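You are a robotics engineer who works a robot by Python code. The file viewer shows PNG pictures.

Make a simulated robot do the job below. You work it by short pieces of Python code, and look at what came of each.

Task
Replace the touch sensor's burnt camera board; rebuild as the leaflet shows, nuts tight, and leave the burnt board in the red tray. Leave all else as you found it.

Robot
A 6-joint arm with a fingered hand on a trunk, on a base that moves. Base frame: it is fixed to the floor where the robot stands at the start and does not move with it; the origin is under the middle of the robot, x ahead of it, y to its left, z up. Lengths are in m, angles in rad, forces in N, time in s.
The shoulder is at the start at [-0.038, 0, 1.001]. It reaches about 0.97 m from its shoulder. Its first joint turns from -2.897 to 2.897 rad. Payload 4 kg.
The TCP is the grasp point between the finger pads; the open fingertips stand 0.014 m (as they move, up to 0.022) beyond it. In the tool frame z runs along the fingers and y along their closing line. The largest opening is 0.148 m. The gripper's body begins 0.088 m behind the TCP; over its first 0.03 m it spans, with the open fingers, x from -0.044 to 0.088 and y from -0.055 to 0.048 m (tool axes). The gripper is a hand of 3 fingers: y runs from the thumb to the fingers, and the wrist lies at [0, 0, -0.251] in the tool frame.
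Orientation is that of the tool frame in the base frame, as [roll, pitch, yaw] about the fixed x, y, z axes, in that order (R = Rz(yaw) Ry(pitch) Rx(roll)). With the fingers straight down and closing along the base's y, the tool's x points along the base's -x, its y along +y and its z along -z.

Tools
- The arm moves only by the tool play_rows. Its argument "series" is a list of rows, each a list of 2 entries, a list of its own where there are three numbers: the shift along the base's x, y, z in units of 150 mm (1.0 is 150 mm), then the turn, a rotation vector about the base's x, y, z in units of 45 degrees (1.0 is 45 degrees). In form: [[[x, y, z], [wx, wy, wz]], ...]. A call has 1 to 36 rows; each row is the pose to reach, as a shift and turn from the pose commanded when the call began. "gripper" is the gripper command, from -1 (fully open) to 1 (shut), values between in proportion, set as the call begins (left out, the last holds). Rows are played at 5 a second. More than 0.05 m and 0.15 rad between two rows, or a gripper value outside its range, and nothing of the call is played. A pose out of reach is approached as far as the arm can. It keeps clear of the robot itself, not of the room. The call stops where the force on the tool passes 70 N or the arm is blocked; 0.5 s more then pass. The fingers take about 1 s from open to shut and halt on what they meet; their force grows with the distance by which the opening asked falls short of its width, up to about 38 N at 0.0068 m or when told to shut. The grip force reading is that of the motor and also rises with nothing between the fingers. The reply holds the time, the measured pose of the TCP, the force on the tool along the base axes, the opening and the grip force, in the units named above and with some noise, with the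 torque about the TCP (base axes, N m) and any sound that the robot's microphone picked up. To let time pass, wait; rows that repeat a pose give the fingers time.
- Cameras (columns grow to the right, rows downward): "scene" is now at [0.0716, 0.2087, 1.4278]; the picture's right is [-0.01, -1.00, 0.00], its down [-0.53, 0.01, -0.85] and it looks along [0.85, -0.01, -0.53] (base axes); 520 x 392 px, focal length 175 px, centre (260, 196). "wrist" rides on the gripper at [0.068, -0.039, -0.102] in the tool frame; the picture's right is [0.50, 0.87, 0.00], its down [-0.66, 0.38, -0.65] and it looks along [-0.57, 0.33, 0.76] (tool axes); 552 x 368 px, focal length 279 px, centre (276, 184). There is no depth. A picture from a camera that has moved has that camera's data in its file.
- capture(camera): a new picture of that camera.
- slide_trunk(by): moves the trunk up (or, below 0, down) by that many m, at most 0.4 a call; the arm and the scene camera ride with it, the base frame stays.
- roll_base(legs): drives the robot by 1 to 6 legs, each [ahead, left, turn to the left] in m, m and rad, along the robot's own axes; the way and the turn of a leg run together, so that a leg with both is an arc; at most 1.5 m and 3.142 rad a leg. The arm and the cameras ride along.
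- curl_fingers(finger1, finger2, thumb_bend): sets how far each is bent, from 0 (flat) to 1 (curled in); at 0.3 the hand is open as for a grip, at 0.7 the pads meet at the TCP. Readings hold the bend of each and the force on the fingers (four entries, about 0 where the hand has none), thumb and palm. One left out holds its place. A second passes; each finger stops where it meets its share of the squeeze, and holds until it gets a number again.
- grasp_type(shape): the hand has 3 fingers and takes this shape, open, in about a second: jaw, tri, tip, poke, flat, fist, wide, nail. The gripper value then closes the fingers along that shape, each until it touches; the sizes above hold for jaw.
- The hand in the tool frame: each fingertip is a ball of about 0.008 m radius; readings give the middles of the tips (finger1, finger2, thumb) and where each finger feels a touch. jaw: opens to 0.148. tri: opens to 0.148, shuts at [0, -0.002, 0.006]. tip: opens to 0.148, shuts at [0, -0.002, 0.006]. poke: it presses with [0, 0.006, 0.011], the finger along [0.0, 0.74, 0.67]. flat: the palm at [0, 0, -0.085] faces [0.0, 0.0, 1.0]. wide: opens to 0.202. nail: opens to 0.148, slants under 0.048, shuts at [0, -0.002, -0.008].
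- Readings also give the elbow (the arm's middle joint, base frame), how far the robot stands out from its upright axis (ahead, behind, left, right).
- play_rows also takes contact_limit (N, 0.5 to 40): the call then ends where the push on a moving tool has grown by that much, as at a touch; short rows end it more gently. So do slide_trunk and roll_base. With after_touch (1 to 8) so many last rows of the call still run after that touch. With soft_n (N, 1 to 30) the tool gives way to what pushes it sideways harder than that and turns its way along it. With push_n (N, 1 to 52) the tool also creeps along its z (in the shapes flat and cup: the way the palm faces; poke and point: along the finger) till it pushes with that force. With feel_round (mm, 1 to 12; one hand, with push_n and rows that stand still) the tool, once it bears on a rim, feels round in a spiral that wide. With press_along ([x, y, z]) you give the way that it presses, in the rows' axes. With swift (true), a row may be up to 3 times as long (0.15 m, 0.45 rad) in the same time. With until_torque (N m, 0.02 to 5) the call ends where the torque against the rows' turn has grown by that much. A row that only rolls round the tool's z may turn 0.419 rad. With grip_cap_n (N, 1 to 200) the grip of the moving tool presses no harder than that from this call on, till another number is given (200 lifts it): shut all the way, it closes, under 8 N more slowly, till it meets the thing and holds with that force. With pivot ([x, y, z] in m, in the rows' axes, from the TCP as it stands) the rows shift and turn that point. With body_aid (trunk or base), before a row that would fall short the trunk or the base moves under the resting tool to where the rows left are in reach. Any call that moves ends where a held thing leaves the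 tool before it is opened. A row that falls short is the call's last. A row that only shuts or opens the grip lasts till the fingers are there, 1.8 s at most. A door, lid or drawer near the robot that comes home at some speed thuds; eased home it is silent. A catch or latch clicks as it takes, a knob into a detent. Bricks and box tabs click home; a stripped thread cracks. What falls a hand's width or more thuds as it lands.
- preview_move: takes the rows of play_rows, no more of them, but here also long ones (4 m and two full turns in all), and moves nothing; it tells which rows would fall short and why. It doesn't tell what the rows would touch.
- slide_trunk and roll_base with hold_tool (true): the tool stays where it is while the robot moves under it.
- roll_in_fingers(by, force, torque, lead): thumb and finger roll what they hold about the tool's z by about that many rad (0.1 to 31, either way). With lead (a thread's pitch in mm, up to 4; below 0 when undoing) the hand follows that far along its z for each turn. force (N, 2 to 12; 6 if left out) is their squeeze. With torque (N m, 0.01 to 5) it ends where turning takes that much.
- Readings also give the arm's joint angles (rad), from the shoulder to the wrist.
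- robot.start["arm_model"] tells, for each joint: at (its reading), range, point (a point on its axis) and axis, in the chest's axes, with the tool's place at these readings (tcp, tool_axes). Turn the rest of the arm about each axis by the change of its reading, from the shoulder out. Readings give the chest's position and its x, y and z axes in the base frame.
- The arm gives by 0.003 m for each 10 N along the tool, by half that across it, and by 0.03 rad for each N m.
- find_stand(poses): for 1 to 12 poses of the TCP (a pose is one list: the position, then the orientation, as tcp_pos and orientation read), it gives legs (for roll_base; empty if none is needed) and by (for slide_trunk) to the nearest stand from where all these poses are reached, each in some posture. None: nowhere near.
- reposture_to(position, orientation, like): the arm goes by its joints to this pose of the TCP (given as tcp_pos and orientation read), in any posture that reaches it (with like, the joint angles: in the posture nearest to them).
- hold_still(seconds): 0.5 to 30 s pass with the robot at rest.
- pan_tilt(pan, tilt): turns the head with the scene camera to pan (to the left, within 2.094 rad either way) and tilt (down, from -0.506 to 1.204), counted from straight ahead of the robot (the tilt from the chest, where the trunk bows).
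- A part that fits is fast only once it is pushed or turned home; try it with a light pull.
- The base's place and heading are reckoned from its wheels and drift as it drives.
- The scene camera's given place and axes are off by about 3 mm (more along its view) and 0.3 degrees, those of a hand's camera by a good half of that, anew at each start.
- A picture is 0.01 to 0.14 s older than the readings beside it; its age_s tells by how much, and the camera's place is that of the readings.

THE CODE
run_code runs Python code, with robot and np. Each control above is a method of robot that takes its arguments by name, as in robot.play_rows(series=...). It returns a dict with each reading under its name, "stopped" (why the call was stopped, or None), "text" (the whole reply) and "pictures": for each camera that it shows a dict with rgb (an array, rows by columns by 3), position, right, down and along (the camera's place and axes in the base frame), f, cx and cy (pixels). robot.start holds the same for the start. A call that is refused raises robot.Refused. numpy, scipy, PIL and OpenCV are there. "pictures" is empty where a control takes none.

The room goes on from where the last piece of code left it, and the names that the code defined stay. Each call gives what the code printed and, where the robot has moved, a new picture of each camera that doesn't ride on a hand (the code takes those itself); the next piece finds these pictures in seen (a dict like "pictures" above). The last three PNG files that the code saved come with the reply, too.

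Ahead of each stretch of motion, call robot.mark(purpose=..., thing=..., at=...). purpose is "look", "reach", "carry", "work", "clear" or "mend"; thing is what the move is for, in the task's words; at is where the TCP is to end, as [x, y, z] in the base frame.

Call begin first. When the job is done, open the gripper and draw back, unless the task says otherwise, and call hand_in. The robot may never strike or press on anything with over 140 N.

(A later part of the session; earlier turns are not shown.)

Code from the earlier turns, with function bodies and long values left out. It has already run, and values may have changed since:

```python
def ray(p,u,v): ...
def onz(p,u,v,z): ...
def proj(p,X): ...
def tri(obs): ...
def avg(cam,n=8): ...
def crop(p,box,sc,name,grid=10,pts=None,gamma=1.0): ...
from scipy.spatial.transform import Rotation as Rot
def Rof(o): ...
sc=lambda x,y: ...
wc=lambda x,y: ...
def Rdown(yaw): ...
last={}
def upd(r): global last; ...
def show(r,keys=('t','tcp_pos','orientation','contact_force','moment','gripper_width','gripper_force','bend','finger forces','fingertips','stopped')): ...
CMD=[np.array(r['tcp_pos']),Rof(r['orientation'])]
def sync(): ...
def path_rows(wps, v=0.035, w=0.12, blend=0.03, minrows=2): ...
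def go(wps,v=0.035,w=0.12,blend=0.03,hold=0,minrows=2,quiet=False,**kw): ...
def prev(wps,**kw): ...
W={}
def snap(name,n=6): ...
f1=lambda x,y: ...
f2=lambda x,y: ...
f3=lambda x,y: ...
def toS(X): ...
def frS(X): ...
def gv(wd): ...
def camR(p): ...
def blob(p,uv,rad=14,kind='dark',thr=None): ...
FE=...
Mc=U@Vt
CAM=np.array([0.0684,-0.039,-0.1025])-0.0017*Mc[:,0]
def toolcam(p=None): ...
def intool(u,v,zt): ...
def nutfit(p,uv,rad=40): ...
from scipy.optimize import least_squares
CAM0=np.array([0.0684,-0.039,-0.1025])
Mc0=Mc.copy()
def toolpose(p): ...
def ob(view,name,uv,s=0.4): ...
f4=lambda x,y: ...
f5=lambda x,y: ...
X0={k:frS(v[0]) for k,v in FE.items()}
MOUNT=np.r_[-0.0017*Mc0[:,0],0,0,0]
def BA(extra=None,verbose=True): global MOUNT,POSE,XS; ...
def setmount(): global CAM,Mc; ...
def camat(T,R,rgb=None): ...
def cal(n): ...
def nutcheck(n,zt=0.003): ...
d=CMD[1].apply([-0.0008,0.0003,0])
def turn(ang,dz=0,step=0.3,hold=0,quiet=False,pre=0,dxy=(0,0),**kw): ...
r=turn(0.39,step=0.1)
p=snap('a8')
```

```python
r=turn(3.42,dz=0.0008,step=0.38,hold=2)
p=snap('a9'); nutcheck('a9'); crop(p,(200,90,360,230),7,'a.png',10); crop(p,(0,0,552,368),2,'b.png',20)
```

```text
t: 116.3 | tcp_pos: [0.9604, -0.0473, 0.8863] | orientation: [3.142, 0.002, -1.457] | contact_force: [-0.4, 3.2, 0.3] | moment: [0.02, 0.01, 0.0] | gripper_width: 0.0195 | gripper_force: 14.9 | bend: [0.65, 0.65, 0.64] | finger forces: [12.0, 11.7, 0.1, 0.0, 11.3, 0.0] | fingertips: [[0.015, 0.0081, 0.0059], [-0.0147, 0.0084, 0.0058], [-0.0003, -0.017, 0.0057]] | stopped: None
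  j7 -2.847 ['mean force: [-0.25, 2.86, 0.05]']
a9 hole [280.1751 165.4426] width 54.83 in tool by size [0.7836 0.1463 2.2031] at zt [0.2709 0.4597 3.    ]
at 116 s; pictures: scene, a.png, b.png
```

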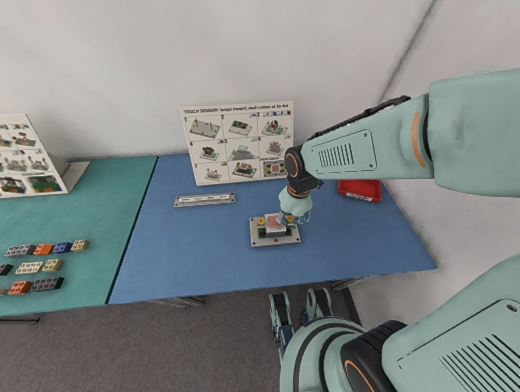

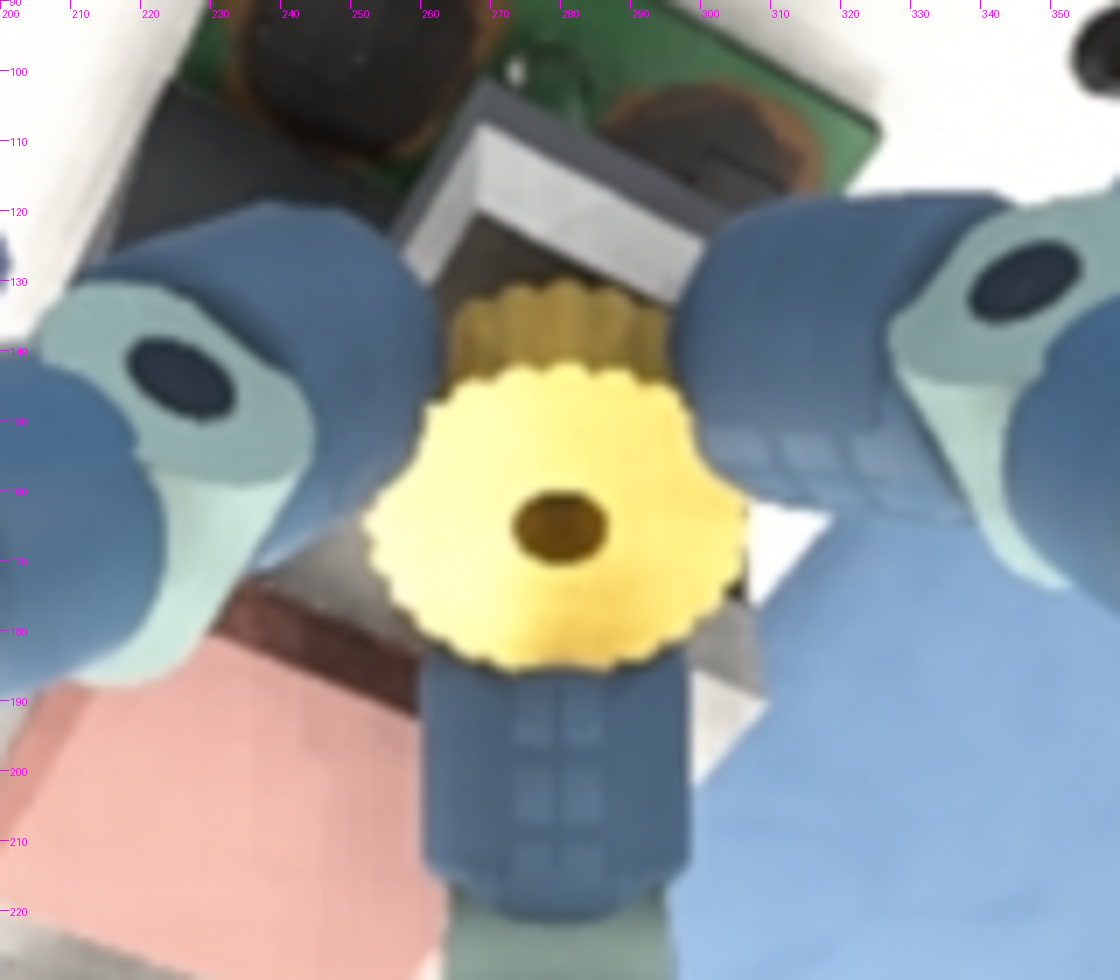

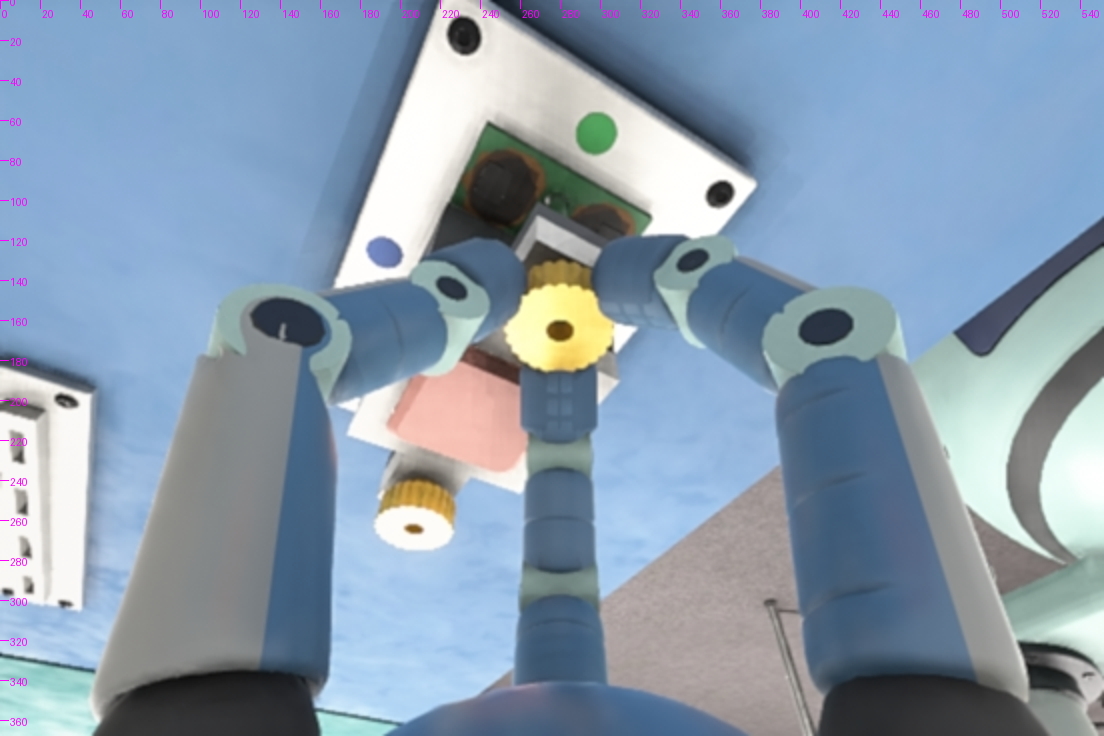

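```python
def mf(r):
    for l in r['text'].split('\n'):
        if l.startswith('mean force'): return np.array(eval(l.split(':')[1]))
    return np.array(r['contact_force'])
r=go([(CMD[0]+[0,0.0004,0.0012],None)],minrows=1,hold=3); print(mf(r))
p=snap('a10'); nutcheck('a10')
for n in('a9','a10'):
    print(n,[blob(W[n],uv,kind=k)[0] for uv,k in(((298,66),'green'),((232,18),'dark'),((360,97),'dark'),((192,126),'blue'))])
```

```text
t: 118.2 | tcp_pos: [0.9603, -0.047, 0.8867] | orientation: [3.138, 0.0, -1.461] | contact_force: [-0.8, 0.5, -2.4] | moment: [0.0, 0.02, 0.0] | gripper_width: 0.0201 | gripper_force: 15.2 | bend: [0.65, 0.65, 0.64] | finger forces: [11.0, 9.4, 0.1, 0.0, 8.8, 0.1] | fingertips: [[0.016, 0.0078, 0.0063], [-0.0147, 0.0084, 0.0058], [0.0006, -0.0183, 0.0051]] | stopped: None
[-0.31  0.57 -0.92]
a10 hole [280.3979 164.3395] width 52.17 in tool by size [-2.2499  2.1431  7.9148] at zt [0.8837 0.2211 3.    ]
a9 [array([298.2509,  66.7857]), array([232.1734,  17.7722]), array([360.0697,  97.1023]), array([191.9928, 126.2917])]
a10 [array([298.265 ,  65.8202]), array([232.1127,  17.0335]), array([360.1292,  96.0692]), array([192.3557, 125.8999])]
at 118 s; pictures: scene
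```

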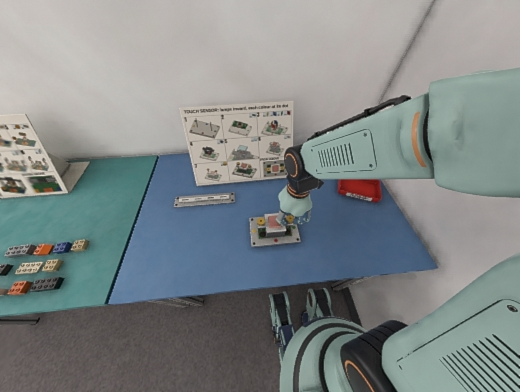

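```python
def j7(): return last['joint angles'][-1]
def undo_stroke(dz_back,dz,name,cap=12,lim=2.83,dxy=(0,0)):
    turn(-(lim-j7()),dz=dz_back,step=0.41,pre=1,gripper=gv(0.033),quiet=True,dxy=dxy)
    pb=snap(name+'o',3); nutcheck(name+'o')
    r=turn(j7()+lim,dz=dz,step=0.4,pre=1,hold=2,gripper=1,grip_cap_n=cap)
    p=snap(name); nutcheck(name); return p
p=undo_stroke(-0.0012,0.0014,'a11')
for n in('a11',): print(n,[blob(W[n],uv,kind=k)[0] for uv,k in(((298,66),'green'),((232,18),'dark'),((360,97),'dark'),((192,126),'blue'))])
crop(p,(200,90,360,230),7,'a.png',10); crop(W['a11o'],(200,90,360,230),7,'b.png',10)
```

```text
a11o hole [279.0891 166.3526] width 54.33 in tool by size [-0.3766  0.2417  2.886 ] at zt [-0.4507  0.2863  3.    ]
t: 128.3 | tcp_pos: [0.9606, -0.0475, 0.8862] | orientation: [3.136, 0.001, -1.473] | contact_force: [-0.7, -2.9, -3.3] | moment: [-0.03, 0.0, -0.02] | gripper_width: 0.0214 | gripper_force: 12.4 | bend: [0.65, 0.65, 0.64] | finger forces: [11.1, 9.7, 0.0, 0.1, 9.4, 0.1] | fingertips: [[0.0149, 0.008, 0.0066], [-0.0154, 0.0086, 0.0057], [-0.0004, -0.0181, 0.0049]] | stopped: None
  j7 -2.833 ['mean force: [0.03, -0.67, -0.54]']
a11 hole [279.9743 166.1876] width 54.83 in tool by size [0.5069 0.1963 1.9745] at zt [-0.1571  0.601   3.    ]
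a11 [array([297.1508,  66.4888]), array([230.6953,  19.0464]), array([359.3164,  95.7318]), array([192.7364, 127.4843])]
at 128 s; pictures: scene, a.png, b.png
```

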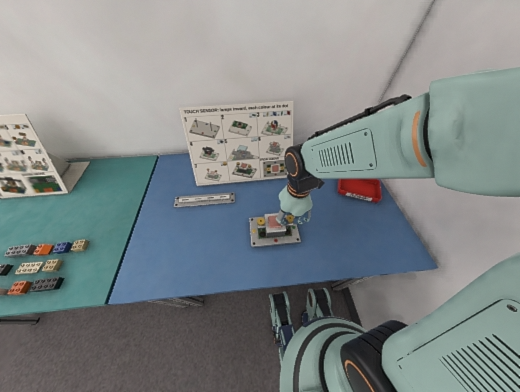

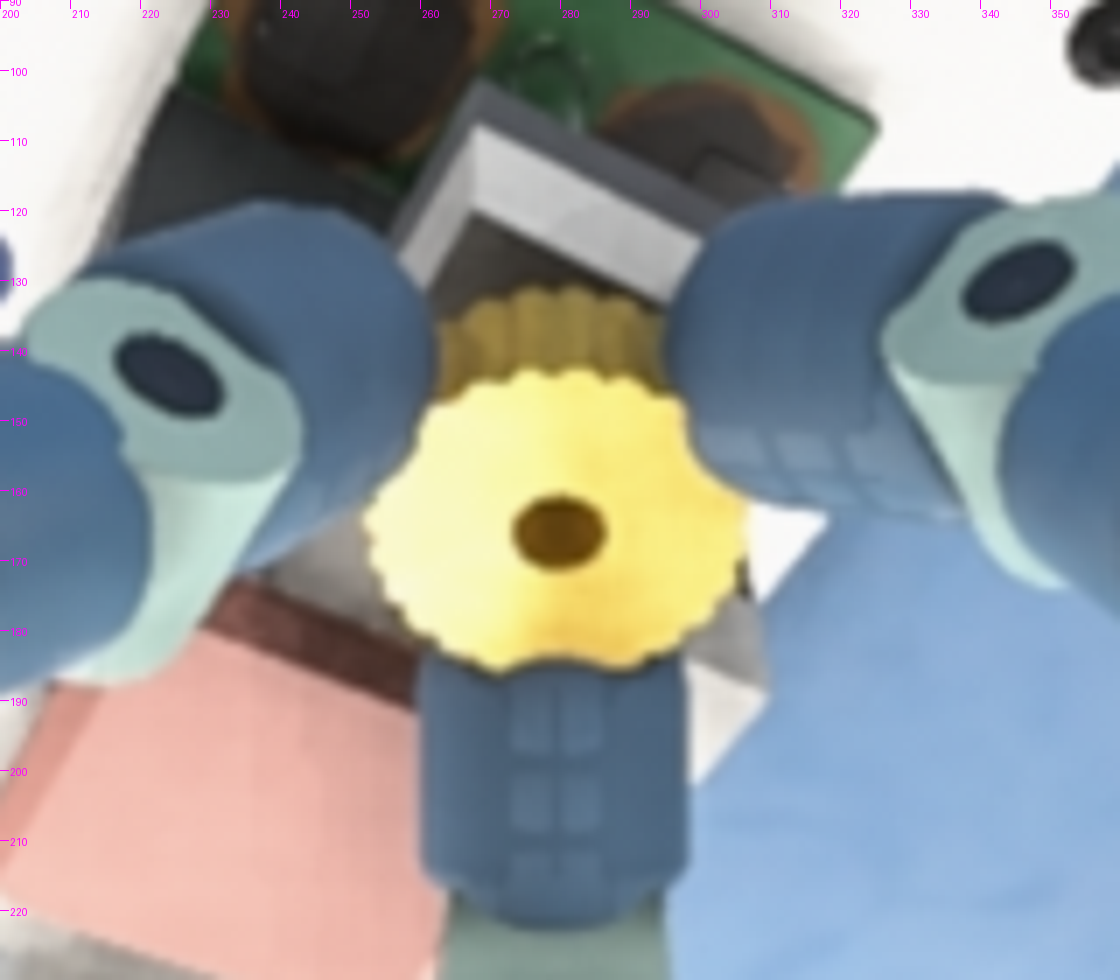

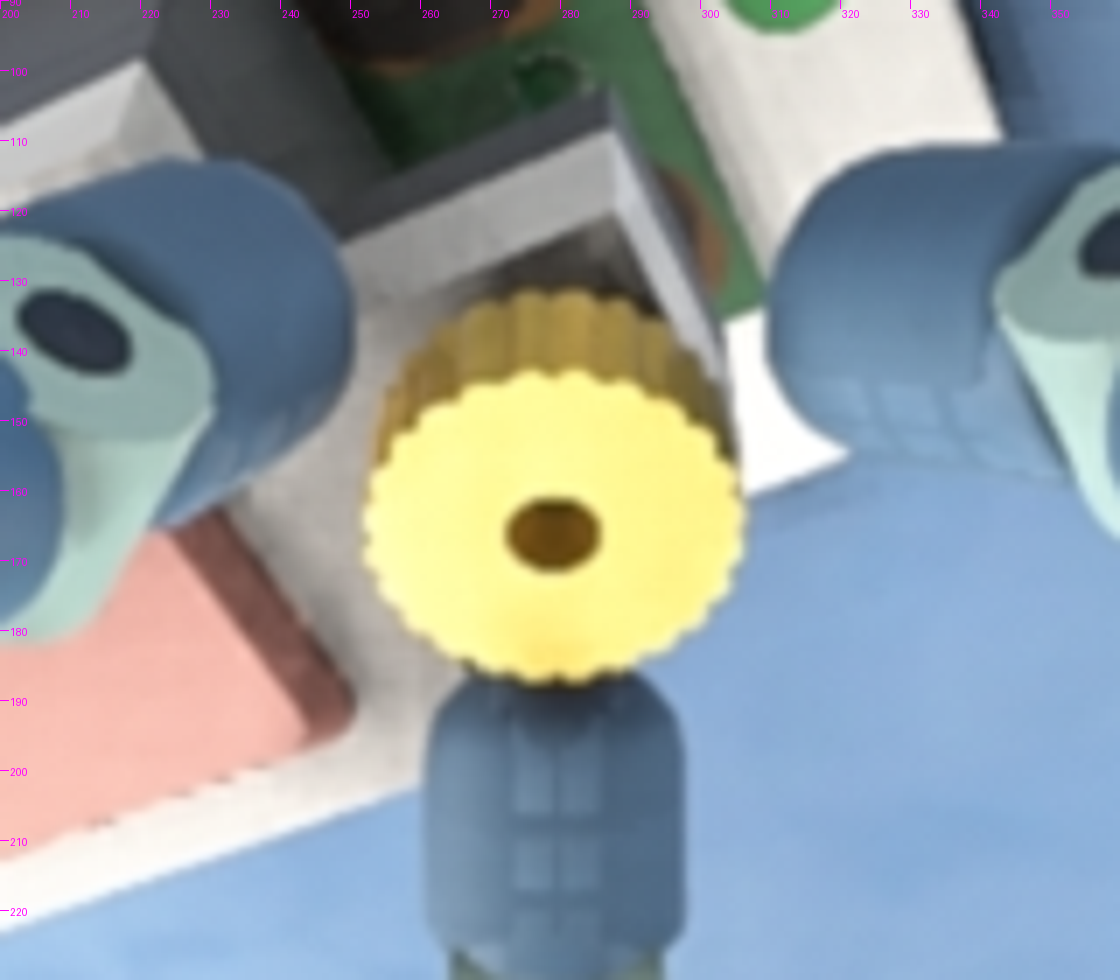

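```python
X0['blue']=frS([0.040,0.0045,0.8127]); X0['yellow']=frS([-0.0025,0.0765,0.8127])
for v in('a9',):
    for k,uv in dict(green=(298,66),sBR=(232,18),sFR=(360,97),blue=(192,126)).items(): ob(v,k,blob(W[v],uv,kind=FE[k][1])[0],0.3)
BA(lambda P:np.r_[(P['nutR5']-P['nutR'])[:2]/0.0001,(P['blue'][2]-P['green'][2])/0.0002,(P['red'][2]-P['green'][2])/0.0002,[(P[k][2]-P['sBR'][2])/0.0002 for k in('sFR','sFL','sBL')]]); setmount()
KN={k:XS[k] for k in FE if k in XS}
def fixpose(n,feats=None,tol=5,verbose=False,extra=()):
    p=W[n]; T0,R0=toolpose(p); c=camat(T0,R0,p['rgb']); L=[]
    for k in (feats or KN):
        X=KN[k]; uv=proj(c,X); dep=(X-c['position'])@c['along']
        if dep<0.05 or not(10<uv[0]<542 and 10<uv[1]<358): continue
        kind=FE[k][1]; rr=(0.004 if kind=='dark' else 0.006)*278.7/dep
        b=blob(p,uv,rad=int(rr*1.5+5),kind=kind)
        if b is None or b[2]: continue
        d=(X-c['position']); d/=np.linalg.norm(d); area=np.pi*rr**2*abs(d[2])/(d@c['along'])
        if verbose: print('   ',k,b[0]-uv,round(b[1]/area,2))
        if np.linalg.norm(b[0]-uv)<tol and 0.82<b[1]/area<1.3: L.append((k,X,b[0],0.3))
    L+=list(extra)
    def res(x):
        cc=camat(T0+x[:3],Rot.from_rotvec(x[3:])*R0)
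        return np.concatenate([(proj(cc,X)-uv)/s for k,X,uv,s in L]+[x[:3]/0.0005,x[3:]/0.0015])
    s=least_squares(res,np.zeros(6),x_scale=0.001,loss='soft_l1',f_scale=2); x=s.x
    POSE[n]=(T0+x[:3],Rot.from_rotvec(x[3:])*R0)
    if verbose: print('  fix',n,[l[0] for l in L],x*1000,np.abs(res(x)[:-6]).max() if L else None)
    return cal(n)
def nutz(n,axis,verbose=False):
    c=fixpose(n,verbose=verbose); b=blob(W[n],proj(toolcam(),[0,0,0.003]),rad=14)[0]
    o,d=ray(c,*b); t=((axis[:2]-o[:2])@d[:2])/(d[:2]@d[:2]); X=o+t*d
    return X[2]
for n in('a4','a6','a7','a8','a9','a10','a11o','a11'): print(n,nutz(n,XS['nutR'],n in('a4','a11')),POSE[n][0])
```

```text
mount [-0.5302 -1.8484 -0.1222 -2.6671  0.185  -0.066 ] rms 0.2392089122718104
  big a5 plateBR [1.8956 0.4375]
   a1 [ 0.9916 -0.1399  0.9506] [-0.3028 -0.2082  0.0877 -0.2559  0.0103  0.6476]
   a2 [ 0.9619 -0.0516  0.9411] [ 0.543   0.412  -0.3143 -0.0848 -0.3774 -0.3124]
   a3 [ 0.9605 -0.0452  0.9044] [ 0.0706 -0.4692  0.131   0.4261  0.2336 -0.1544]
   a4 [ 0.9603 -0.0474  0.8859] [-0.3701  0.17   -0.0386  0.1367  0.2187 -0.0093]
   a5 [ 0.9542 -0.0506  0.8872] [ 0.3913  0.071   0.104  -0.1237 -0.3245  0.1341]
   a9 [ 0.9601 -0.0465  0.8863] [-0.2888  0.0125  0.0182  0.0044  0.1675 -0.0243]
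    sFL [-0.6328  0.2539] 1.23
    green [-0.5924  0.3133] 0.99
    red [-0.7495  0.351 ] 1.01
  fix a4 ['sFL', 'green', 'red'] [-0.3687  0.1771 -0.0121  0.0691  0.2158  0.0466] 0.2638407966084818
a4 0.8843331893600982 [ 0.9603 -0.0473  0.886 ]
a6 0.8837677305236346 [ 0.961  -0.047   0.8856]
a7 0.8835897575014058 [ 0.9607 -0.0482  0.8851]
a8 0.8844373820390707 [ 0.9604 -0.0487  0.8854]
a9 0.8854740409549411 [ 0.9601 -0.0465  0.8863]
a10 0.8855161471690012 [ 0.9601 -0.0461  0.8868]
a11o 0.8855572988519792 [ 0.9602 -0.0473  0.8868]
    sFR [-0.7856  0.0073] 1.27
    sBR [-0.6064 -0.0785] 1.32
    green [-0.7578 -0.0772] 0.99
    blue [-0.4181 -0.0898] 0.94
  fix a11 ['sFR', 'green', 'blue'] [-0.2888 -0.2678  0.1985 -0.1346  0.1352  0.0092] 0.27753900606019977
a11 0.886292195107574 [ 0.9604 -0.0469  0.8872]
at 128 s; pictures: none, as the robot has not moved
```

```python
for k in FE:
    pass
def nut_err(n,axis,ztool=0.0022):
    z=nutz(n,axis); T=POSE[n][0]
    return z,np.array([axis[0]-T[0],axis[1]-T[1],z+ztool-T[2]])
def undo2(axis,prevn,name,lift=0.0018,cap=12,lim=2.83):
    z,e=nut_err(prevn,axis)
    turn(-(lim-j7()),dz=float(np.clip(e[2],-0.002,0.002)),step=0.41,pre=1,gripper=gv(0.033),quiet=True,dxy=np.clip(e[:2]*0.5,-0.001,0.001))
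    snap(name+'o',3); zo,eo=nut_err(name+'o',axis)
    r=turn(j7()+lim,dz=lift,step=0.4,pre=1,hold=2,gripper=1,grip_cap_n=cap,quiet=True)
    snap(name); z2,e2=nut_err(name,axis)
    print(name,'z before %.4f open %.4f after %.4f'%(z,zo,z2),'err',eo*1000,e2*1000,'F',mf(r),r['gripper_width'],r['stopped'],[l for l in r['text'].split('\n') if 'sound' in l or 'hear' in l]); return z,zo,z2
AXR=XS['nutR'].copy()
undo2(AXR,'a11','a12')
undo2(AXR,'a12','a13')
crop(W['a13'],(200,90,360,230),7,'a.png',10)
```

```text
a12 z before 0.8863 open 0.8863 after 0.8873 err [ 0.4804 -0.3747 -0.9369] [ 0.0835 -0.2029 -1.2834] F [-0.21 -1.65 -0.87] 0.0209 None []
a13 z before 0.8873 open 0.8872 after 0.8880 err [ 0.3085 -0.0465 -0.852 ] [ 0.2337 -0.0737 -0.419 ] F [-1.93 -0.33 -0.38] 0.0194 None []
at 149 s; pictures: scene, a.png
```

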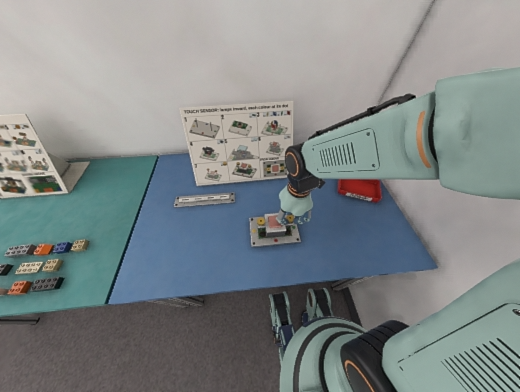

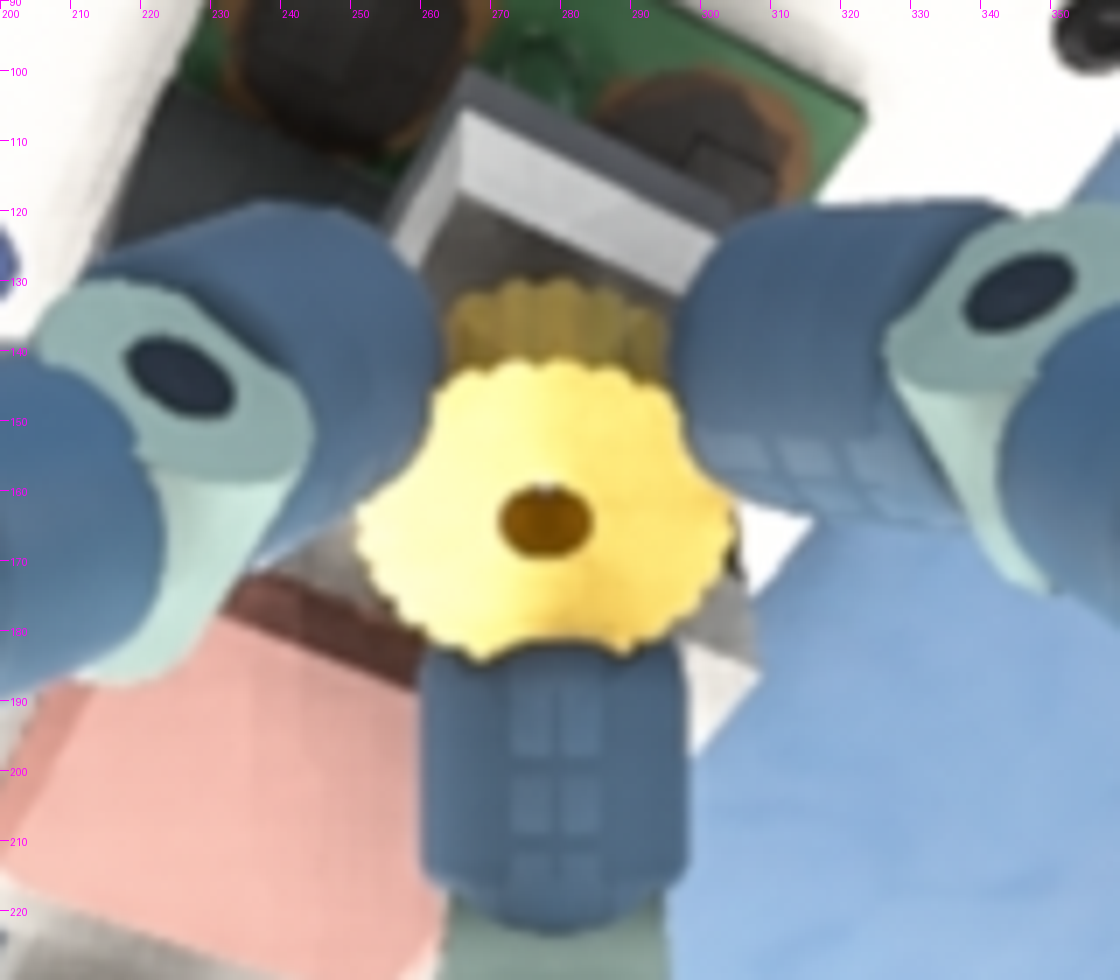

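```python
prevn='a13'
for i in range(14,17):
    z,zo,z2=undo2(AXR,prevn,'a%d'%i,lift=0.0024); prevn='a%d'%i
    if z2-zo>0.00135 or z2-zo<0.0004 or last['stopped']: break
crop(W[prevn],(200,90,360,230),7,'a.png',10)
```

```text
a14 z before 0.8880 open 0.8881 after 0.8912 err [ 0.0483 -0.0709 -1.3795] [ 0.0429 -0.5808 -0.5829] F [-1.48 -0.15 -0.41] 0.0219 None []
at 158 s; pictures: scene, a.png
```

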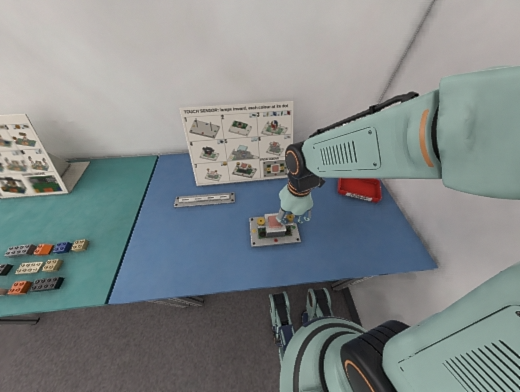

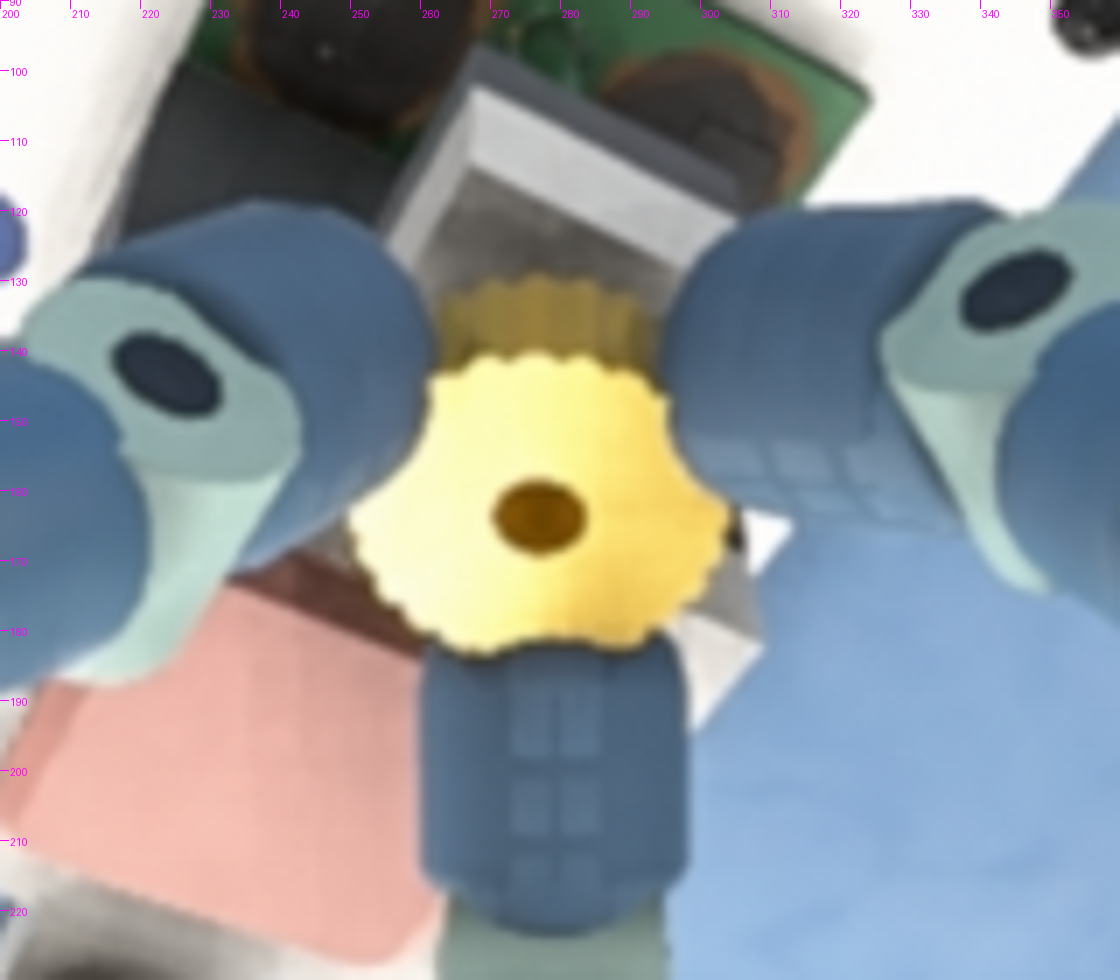

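```python
def yawof(R): 
    y=R.apply([0,1,0]); return np.arctan2(y[1],y[0])-np.pi/2
def go2(wps,dyaw=0,yaw_win=(0,1),v=0.035,w=0.14,blend=0.03,hold=0,quiet=False,minrows=2,level=True,pre=0,**kw):
    # positions along a rounded path, yaw turned on the way (any angle), tool levelled
    P=np.array([CMD[0]]+[np.array(a,float) for a in wps]); Q=P-P[0]
    L=np.r_[0,np.cumsum(np.maximum(np.linalg.norm(np.diff(Q,axis=0),axis=1),1e-9))]
    ds=0.0005; s=np.linspace(0,L[-1],max(int(L[-1]/ds),8)+1)
    D=np.stack([np.interp(s,L,Q[:,k]) for k in range(3)],1)
    k=min(int(blend/ds/2),len(s)//2-1)
    if len(wps)>1 and k>0:
        E=np.vstack([2*D[0]-D[k:0:-1],D,2*D[-1]-D[-2:-k-2:-1]])
        D=np.stack([np.convolve(E[:,j],np.ones(2*k+1)/(2*k+1),'valid') for j in range(3)],1)
    f=np.clip((s/L[-1]-yaw_win[0])/(yaw_win[1]-yaw_win[0]),0,1); Y=dyaw*f
    vv=v(s,L[-1]) if callable(v) else np.full(len(s),v)
    dt=np.maximum(np.linalg.norm(np.diff(D,axis=0),axis=1)/vv[1:],np.abs(np.diff(Y))/w); T=np.r_[0,np.cumsum(dt+1e-9)]
    n=max(int(np.ceil(T[-1]))+1,minrows); wt=np.ones(n)
    if n>=4: wt[0]=wt[-1]=0.5
    u=np.cumsum(wt)/wt.sum()
    Dn=np.stack([np.interp(u*T[-1],T,D[:,j]) for j in range(3)],1); Yn=np.interp(u*T[-1],T,Y)
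    R0=CMD[1]; lv=(Rdown(yawof(R0))*R0.inv()).as_rotvec() if level else np.zeros(3)
    if np.linalg.norm(lv)<0.006: lv=lv*0
    rows=[[[0,0,0],[0,0,0]]]*pre
    for d,y,uu in zip(Dn,Yn,u):
        Rr=Rot.from_rotvec([0,0,y])*Rot.from_rotvec(lv*uu); rv=Rr.as_rotvec()
        if abs(y)>3.1: rv=np.array([0,0,y])
        rows.append([list(map(float,d/0.15)),list(map(float,rv/(np.pi/4)))])
    rows+=[rows[-1]]*hold
    if kw.pop('preview',False): print(len(rows),robot.preview_move(series=rows[:36])['text']); return
    assert len(rows)<=36,len(rows)
    r=upd(robot.play_rows(series=rows,**kw))
    if r['stopped'] or 'push_n' in kw: sync()
    else: CMD[0]=P[-1]; CMD[1]=Rot.from_rotvec(np.array(rows[-1][1])*np.pi/4)*R0
    if not quiet: show(r); print('  j7',j7(),'F',mf(r),extra_lines(r))
    return r
KNOWN=('t:','tcp_pos','orientation','contact_force','mean force','moment','gripper_','shape','bend','finger forces','fingertips','joint angles','elbow','joints allow','trunk travel','robot x','stands out','chest','head pan')
def extra_lines(r): return [l for l in r['text'].split('\n') if not l.startswith(KNOWN)]
def here(n=None):
    if n is None: n='tmp'; snap(n,1); POSE.pop(n,None)
    CMD[0],CMD[1]=(np.array(POSE[n][0]),POSE[n][1]) if n in POSE else toolpose(W[n])
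here('a14'); print(CMD[0])
PK1=frS([0.115,-0.04,0]); 
robot.mark(purpose='carry',thing='right nut',at=[PK1[0],PK1[1],0.825])
x=CMD[0]
r=go2([x+[0,0,0.03],[PK1[0],PK1[1],0.92],[PK1[0],PK1[1],0.836]],dyaw=-2.6,yaw_win=(0.12,0.95),v=lambda s,L:np.where(s<0.016,0.006,0.03),blend=0.03,hold=1)
p=snap('a15'); crop(p,(0,0,552,368),2.5,'a.png',20)
```

```text
[ 0.9603 -0.0471  0.894 ]
t: 162.6 | tcp_pos: [1.0768, -0.0314, 0.8355] | orientation: [3.138, 0.005, 2.208] | contact_force: [-0.4, 0.0, -1.2] | moment: [0.05, -0.01, -0.02] | gripper_width: 0.0214 | gripper_force: 8.6 | bend: [0.66, 0.65, 0.64] | finger forces: [7.2, 6.0, 0.0, 0.1, 9.7, 0.0] | fingertips: [[0.015, 0.0067, 0.0059], [-0.0162, 0.0081, 0.0054], [-0.0001, -0.0188, 0.0055]] | stopped: None
  j7 -0.293 F [-0.4  0.  -1.2] ['touch: [[0.0107, 0.0029, 0.0064], [-0.0127, 0.0039, 0.0063], [0.0001, -0.0128, 0.0049]]']
at 163 s; pictures: scene, a.png
```

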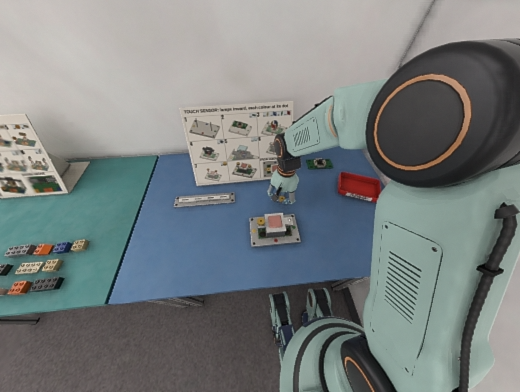

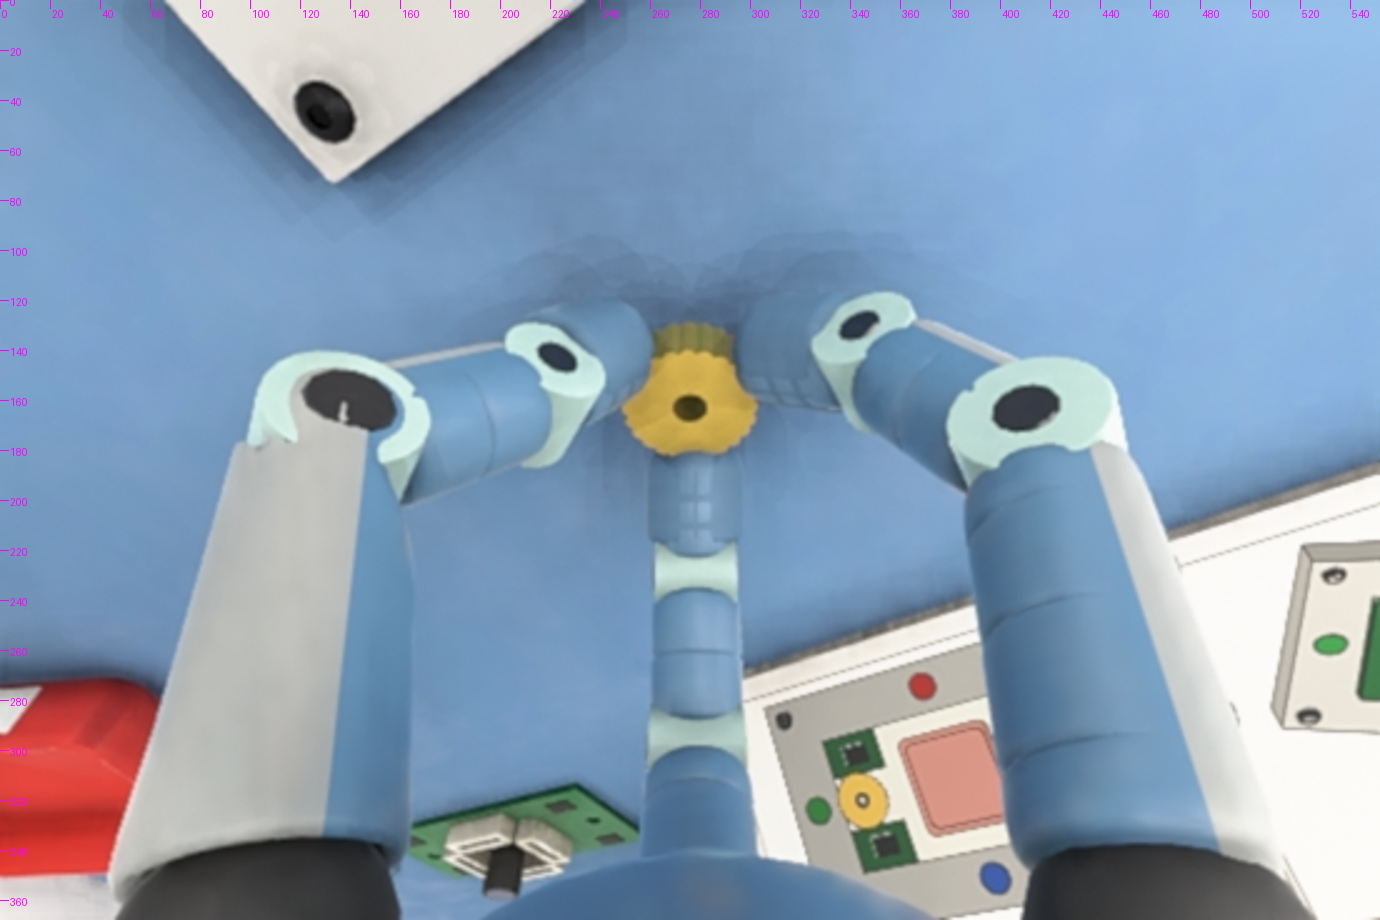

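```python
r=go2([CMD[0]+[0,0,-0.014]],v=0.002,contact_limit=2.5)
p=snap('a16'); nutcheck('a15');nutcheck('a16'); print(toolpose(p)[0]); crop(p,(200,90,360,230),7,'a.png',10)
```

```text
t: 164.7 | tcp_pos: [1.0776, -0.031, 0.821] | orientation: [3.14, 0.003, 2.208] | contact_force: [-0.1, 0.4, -0.5] | moment: [-0.01, 0.0, 0.03] | gripper_width: 0.0214 | gripper_force: 8.3 | bend: [0.66, 0.65, 0.64] | finger forces: [7.2, 5.9, 0.0, 0.0, 9.7, 0.1] | fingertips: [[0.015, 0.0067, 0.0059], [-0.0162, 0.0081, 0.0054], [-0.0001, -0.0188, 0.0055]] | stopped: None
  j7 -0.295 F [-0.1  0.4 -0.5] ['touch: [[0.0104, 0.0039, 0.0062], [-0.0122, 0.0042, 0.006], [0.0004, -0.0132, 0.005]]']
a15 hole [276.0525 163.2799] width 53.33 in tool by size [-1.8101 -0.5454  5.7215] at zt [-0.0598 -1.5577  3.    ]
a16 hole [276.0404 163.2795] width 54.0 in tool by size [-0.9526 -1.048   4.3841] at zt [-0.0624 -1.5628  3.    ]
[ 1.0773 -0.0314  0.8212]
at 165 s; pictures: scene, a.png
```

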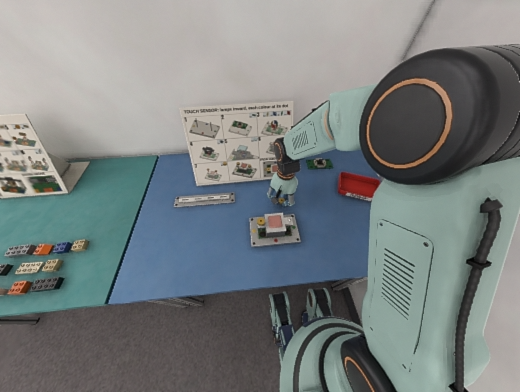

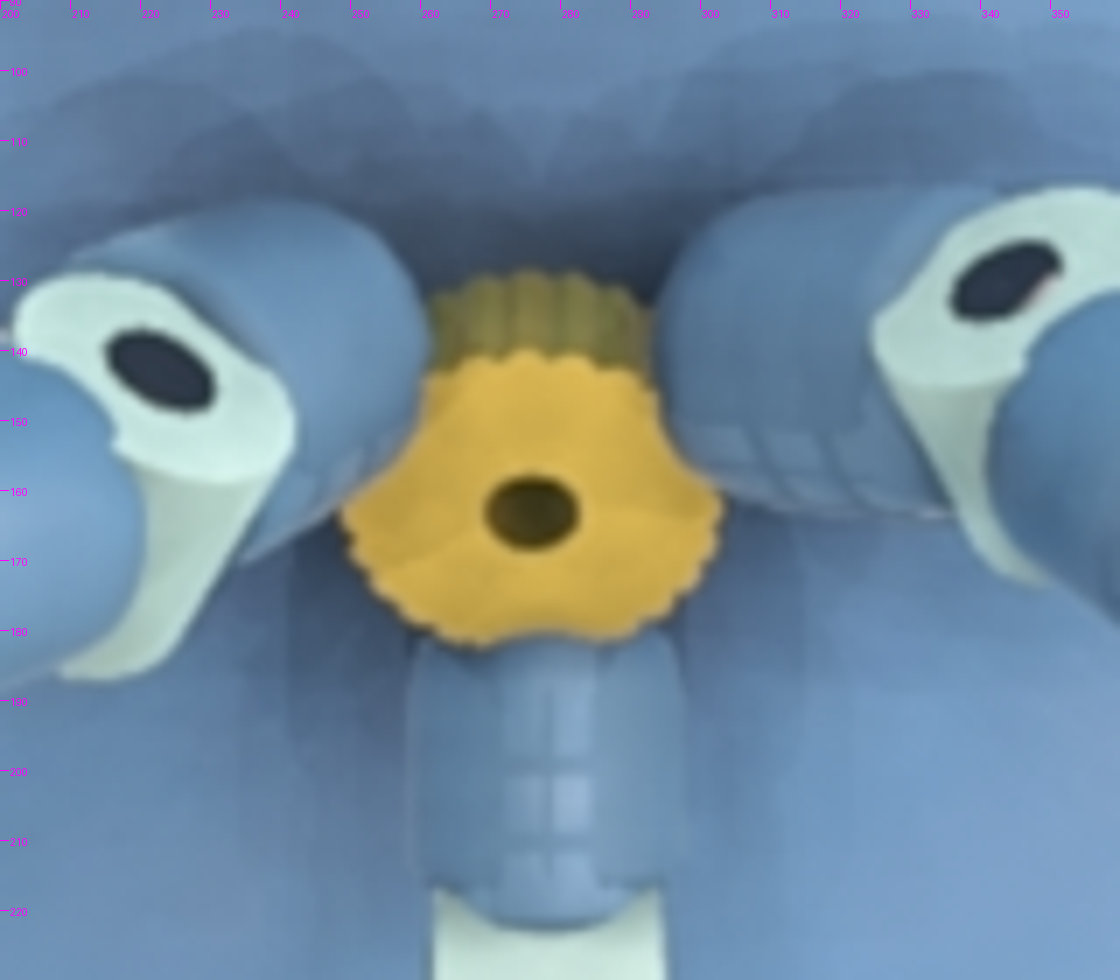

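```python
r=go2([CMD[0]+[0,0,-0.007]],v=0.0015,contact_limit=2.5)
p=snap('a17'); nutcheck('a17'); print(toolpose(p)[0]); crop(p,(200,90,360,230),7,'a.png',10)
```

```text
t: 166.3 | tcp_pos: [1.0774, -0.0312, 0.8171] | orientation: [3.14, 0.003, 2.208] | contact_force: [0.1, -0.3, 1.0] | moment: [0.0, 0.03, 0.0] | gripper_width: 0.0213 | gripper_force: 10.0 | bend: [0.66, 0.65, 0.64] | finger forces: [8.2, 8.0, 0.1, 0.1, 11.4, 0.0] | fingertips: [[0.015, 0.0067, 0.0059], [-0.015, 0.0077, 0.0067], [-0.0001, -0.0188, 0.0055]] | stopped: stopped in row 5: the force on the tool changed by as much as was asked; the commanded pose now lies on the row's line, as far along as the tool got
  j7 -0.293 F [ 0.1 -0.3  1. ] ['touch: [[0.0106, 0.0044, 0.0057], [-0.0113, 0.0046, 0.0055], [-0.0004, -0.0128, 0.0056]]', "stopped in row 5: the force on the tool changed by as much as was asked; the commanded pose now lies on the row's line, as far along as the tool got"]
a17 hole [276.1152 163.3545] width 54.33 in tool by size [-0.536  -1.248   3.7043] at zt [-0.0829 -1.5103  3.    ]
[ 1.0767 -0.0317  0.8178]
at 166 s; pictures: scene, a.png
```

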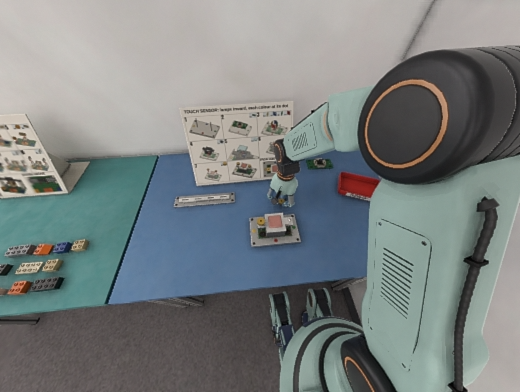

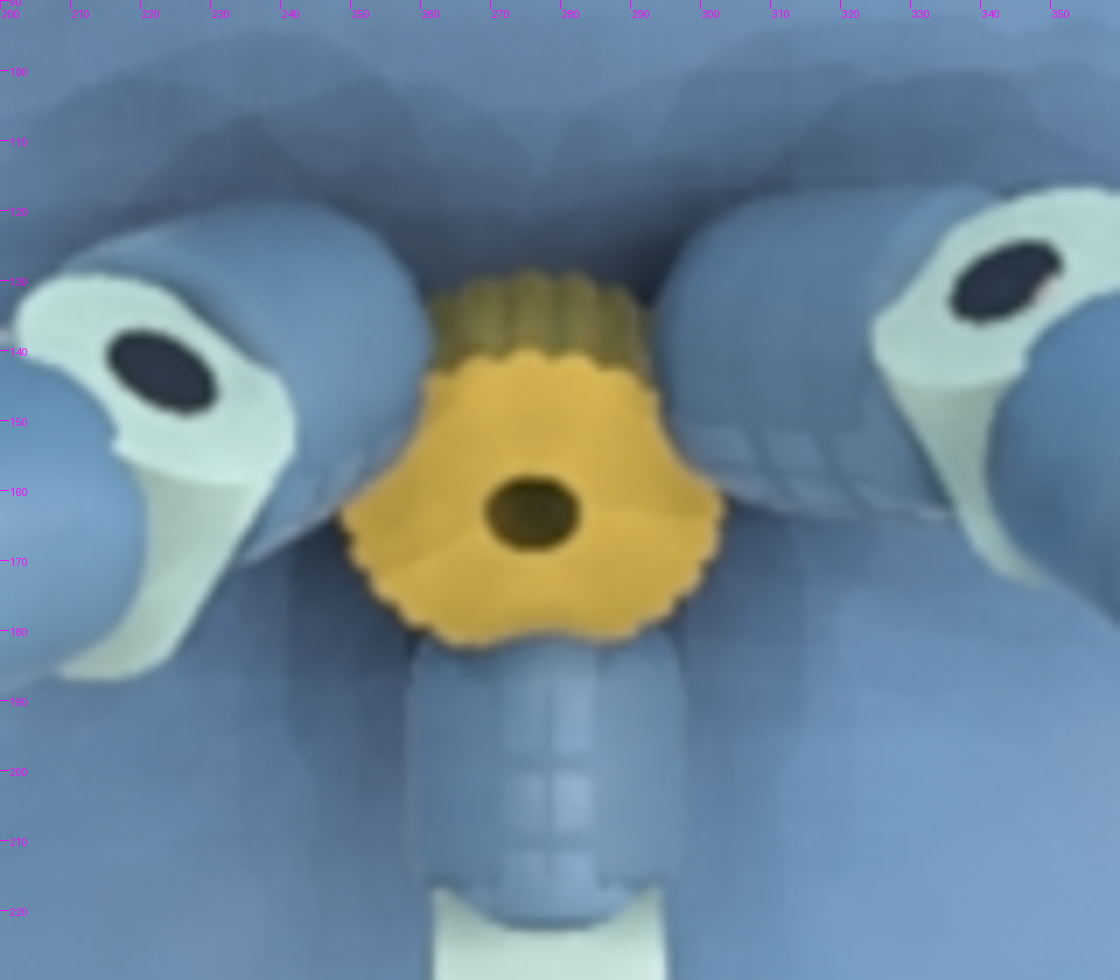

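```python
here('a17')
NUT1=CMD[0]+CMD[1].apply([-0.0004,-0.0013,0]); NUT1_TCPZ=CMD[0][2]; print(NUT1)
AXL=onz(cal('a2'),*f3(611,1035),0.8838); print(AXL,toS(AXL),toS(AXR))
robot.mark(purpose='clear',thing='right nut',at=[CMD[0][0],CMD[0][1],0.85])
r=go2([CMD[0]+[0,0,0.03]],v=0.012,pre=1,gripper=gv(0.036))
p=snap('a18'); crop(p,(200,70,360,210),6,'b.png',10)
robot.mark(purpose='reach',thing='left nut',at=[AXL[0],AXL[1],0.886])
x=CMD[0]
r=go2([[x[0],x[1],0.915],[AXL[0],AXL[1],0.92],[AXL[0],AXL[1],0.90]],dyaw=-2.85,yaw_win=(0.0,0.95),v=0.03,hold=1)
p=snap('b1'); crop(p,(0,0,552,368),2.5,'a.png',20)
```

```text
[ 1.0759 -0.0328  0.8178]
[0.9496 0.048  0.8838] [-0.0018  0.0525  0.8838] [-0.0023 -0.0437  0.8842]
t: 168.3 | tcp_pos: [1.077, -0.0305, 0.8477] | orientation: [3.14, 0.003, 2.208] | contact_force: [0.1, -0.2, -0.7] | moment: [-0.02, 0.0, 0.01] | gripper_width: 0.037 | gripper_force: 0.0 | bend: [0.6, 0.6, 0.6] | finger forces: [0.0, 0.0, 0.0, 0.0, 0.0, 0.0] | fingertips: [[0.0236, 0.0126, 0.0055], [-0.0231, 0.0127, 0.0057], [-0.0001, -0.0266, 0.006]] | stopped: None
  j7 -0.297 F [ 0.1 -0.2 -0.7] []
t: 173.2 | tcp_pos: [0.9499, 0.047, 0.9003] | orientation: [3.141, -0.003, -0.647] | contact_force: [0.1, -0.2, -0.6] | moment: [0.0, 0.03, -0.02] | gripper_width: 0.037 | gripper_force: 0.1 | bend: [0.6, 0.6, 0.6] | finger forces: [0.0, 0.1, 0.0, 0.0, 0.0, 0.1] | fingertips: [[0.0236, 0.0126, 0.0055], [-0.0231, 0.0127, 0.0057], [-0.0001, -0.0266, 0.006]] | stopped: None
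  j7 2.929 F [ 0.1 -0.2 -0.6] []
at 173 s; pictures: scene, b.png, a.png
```

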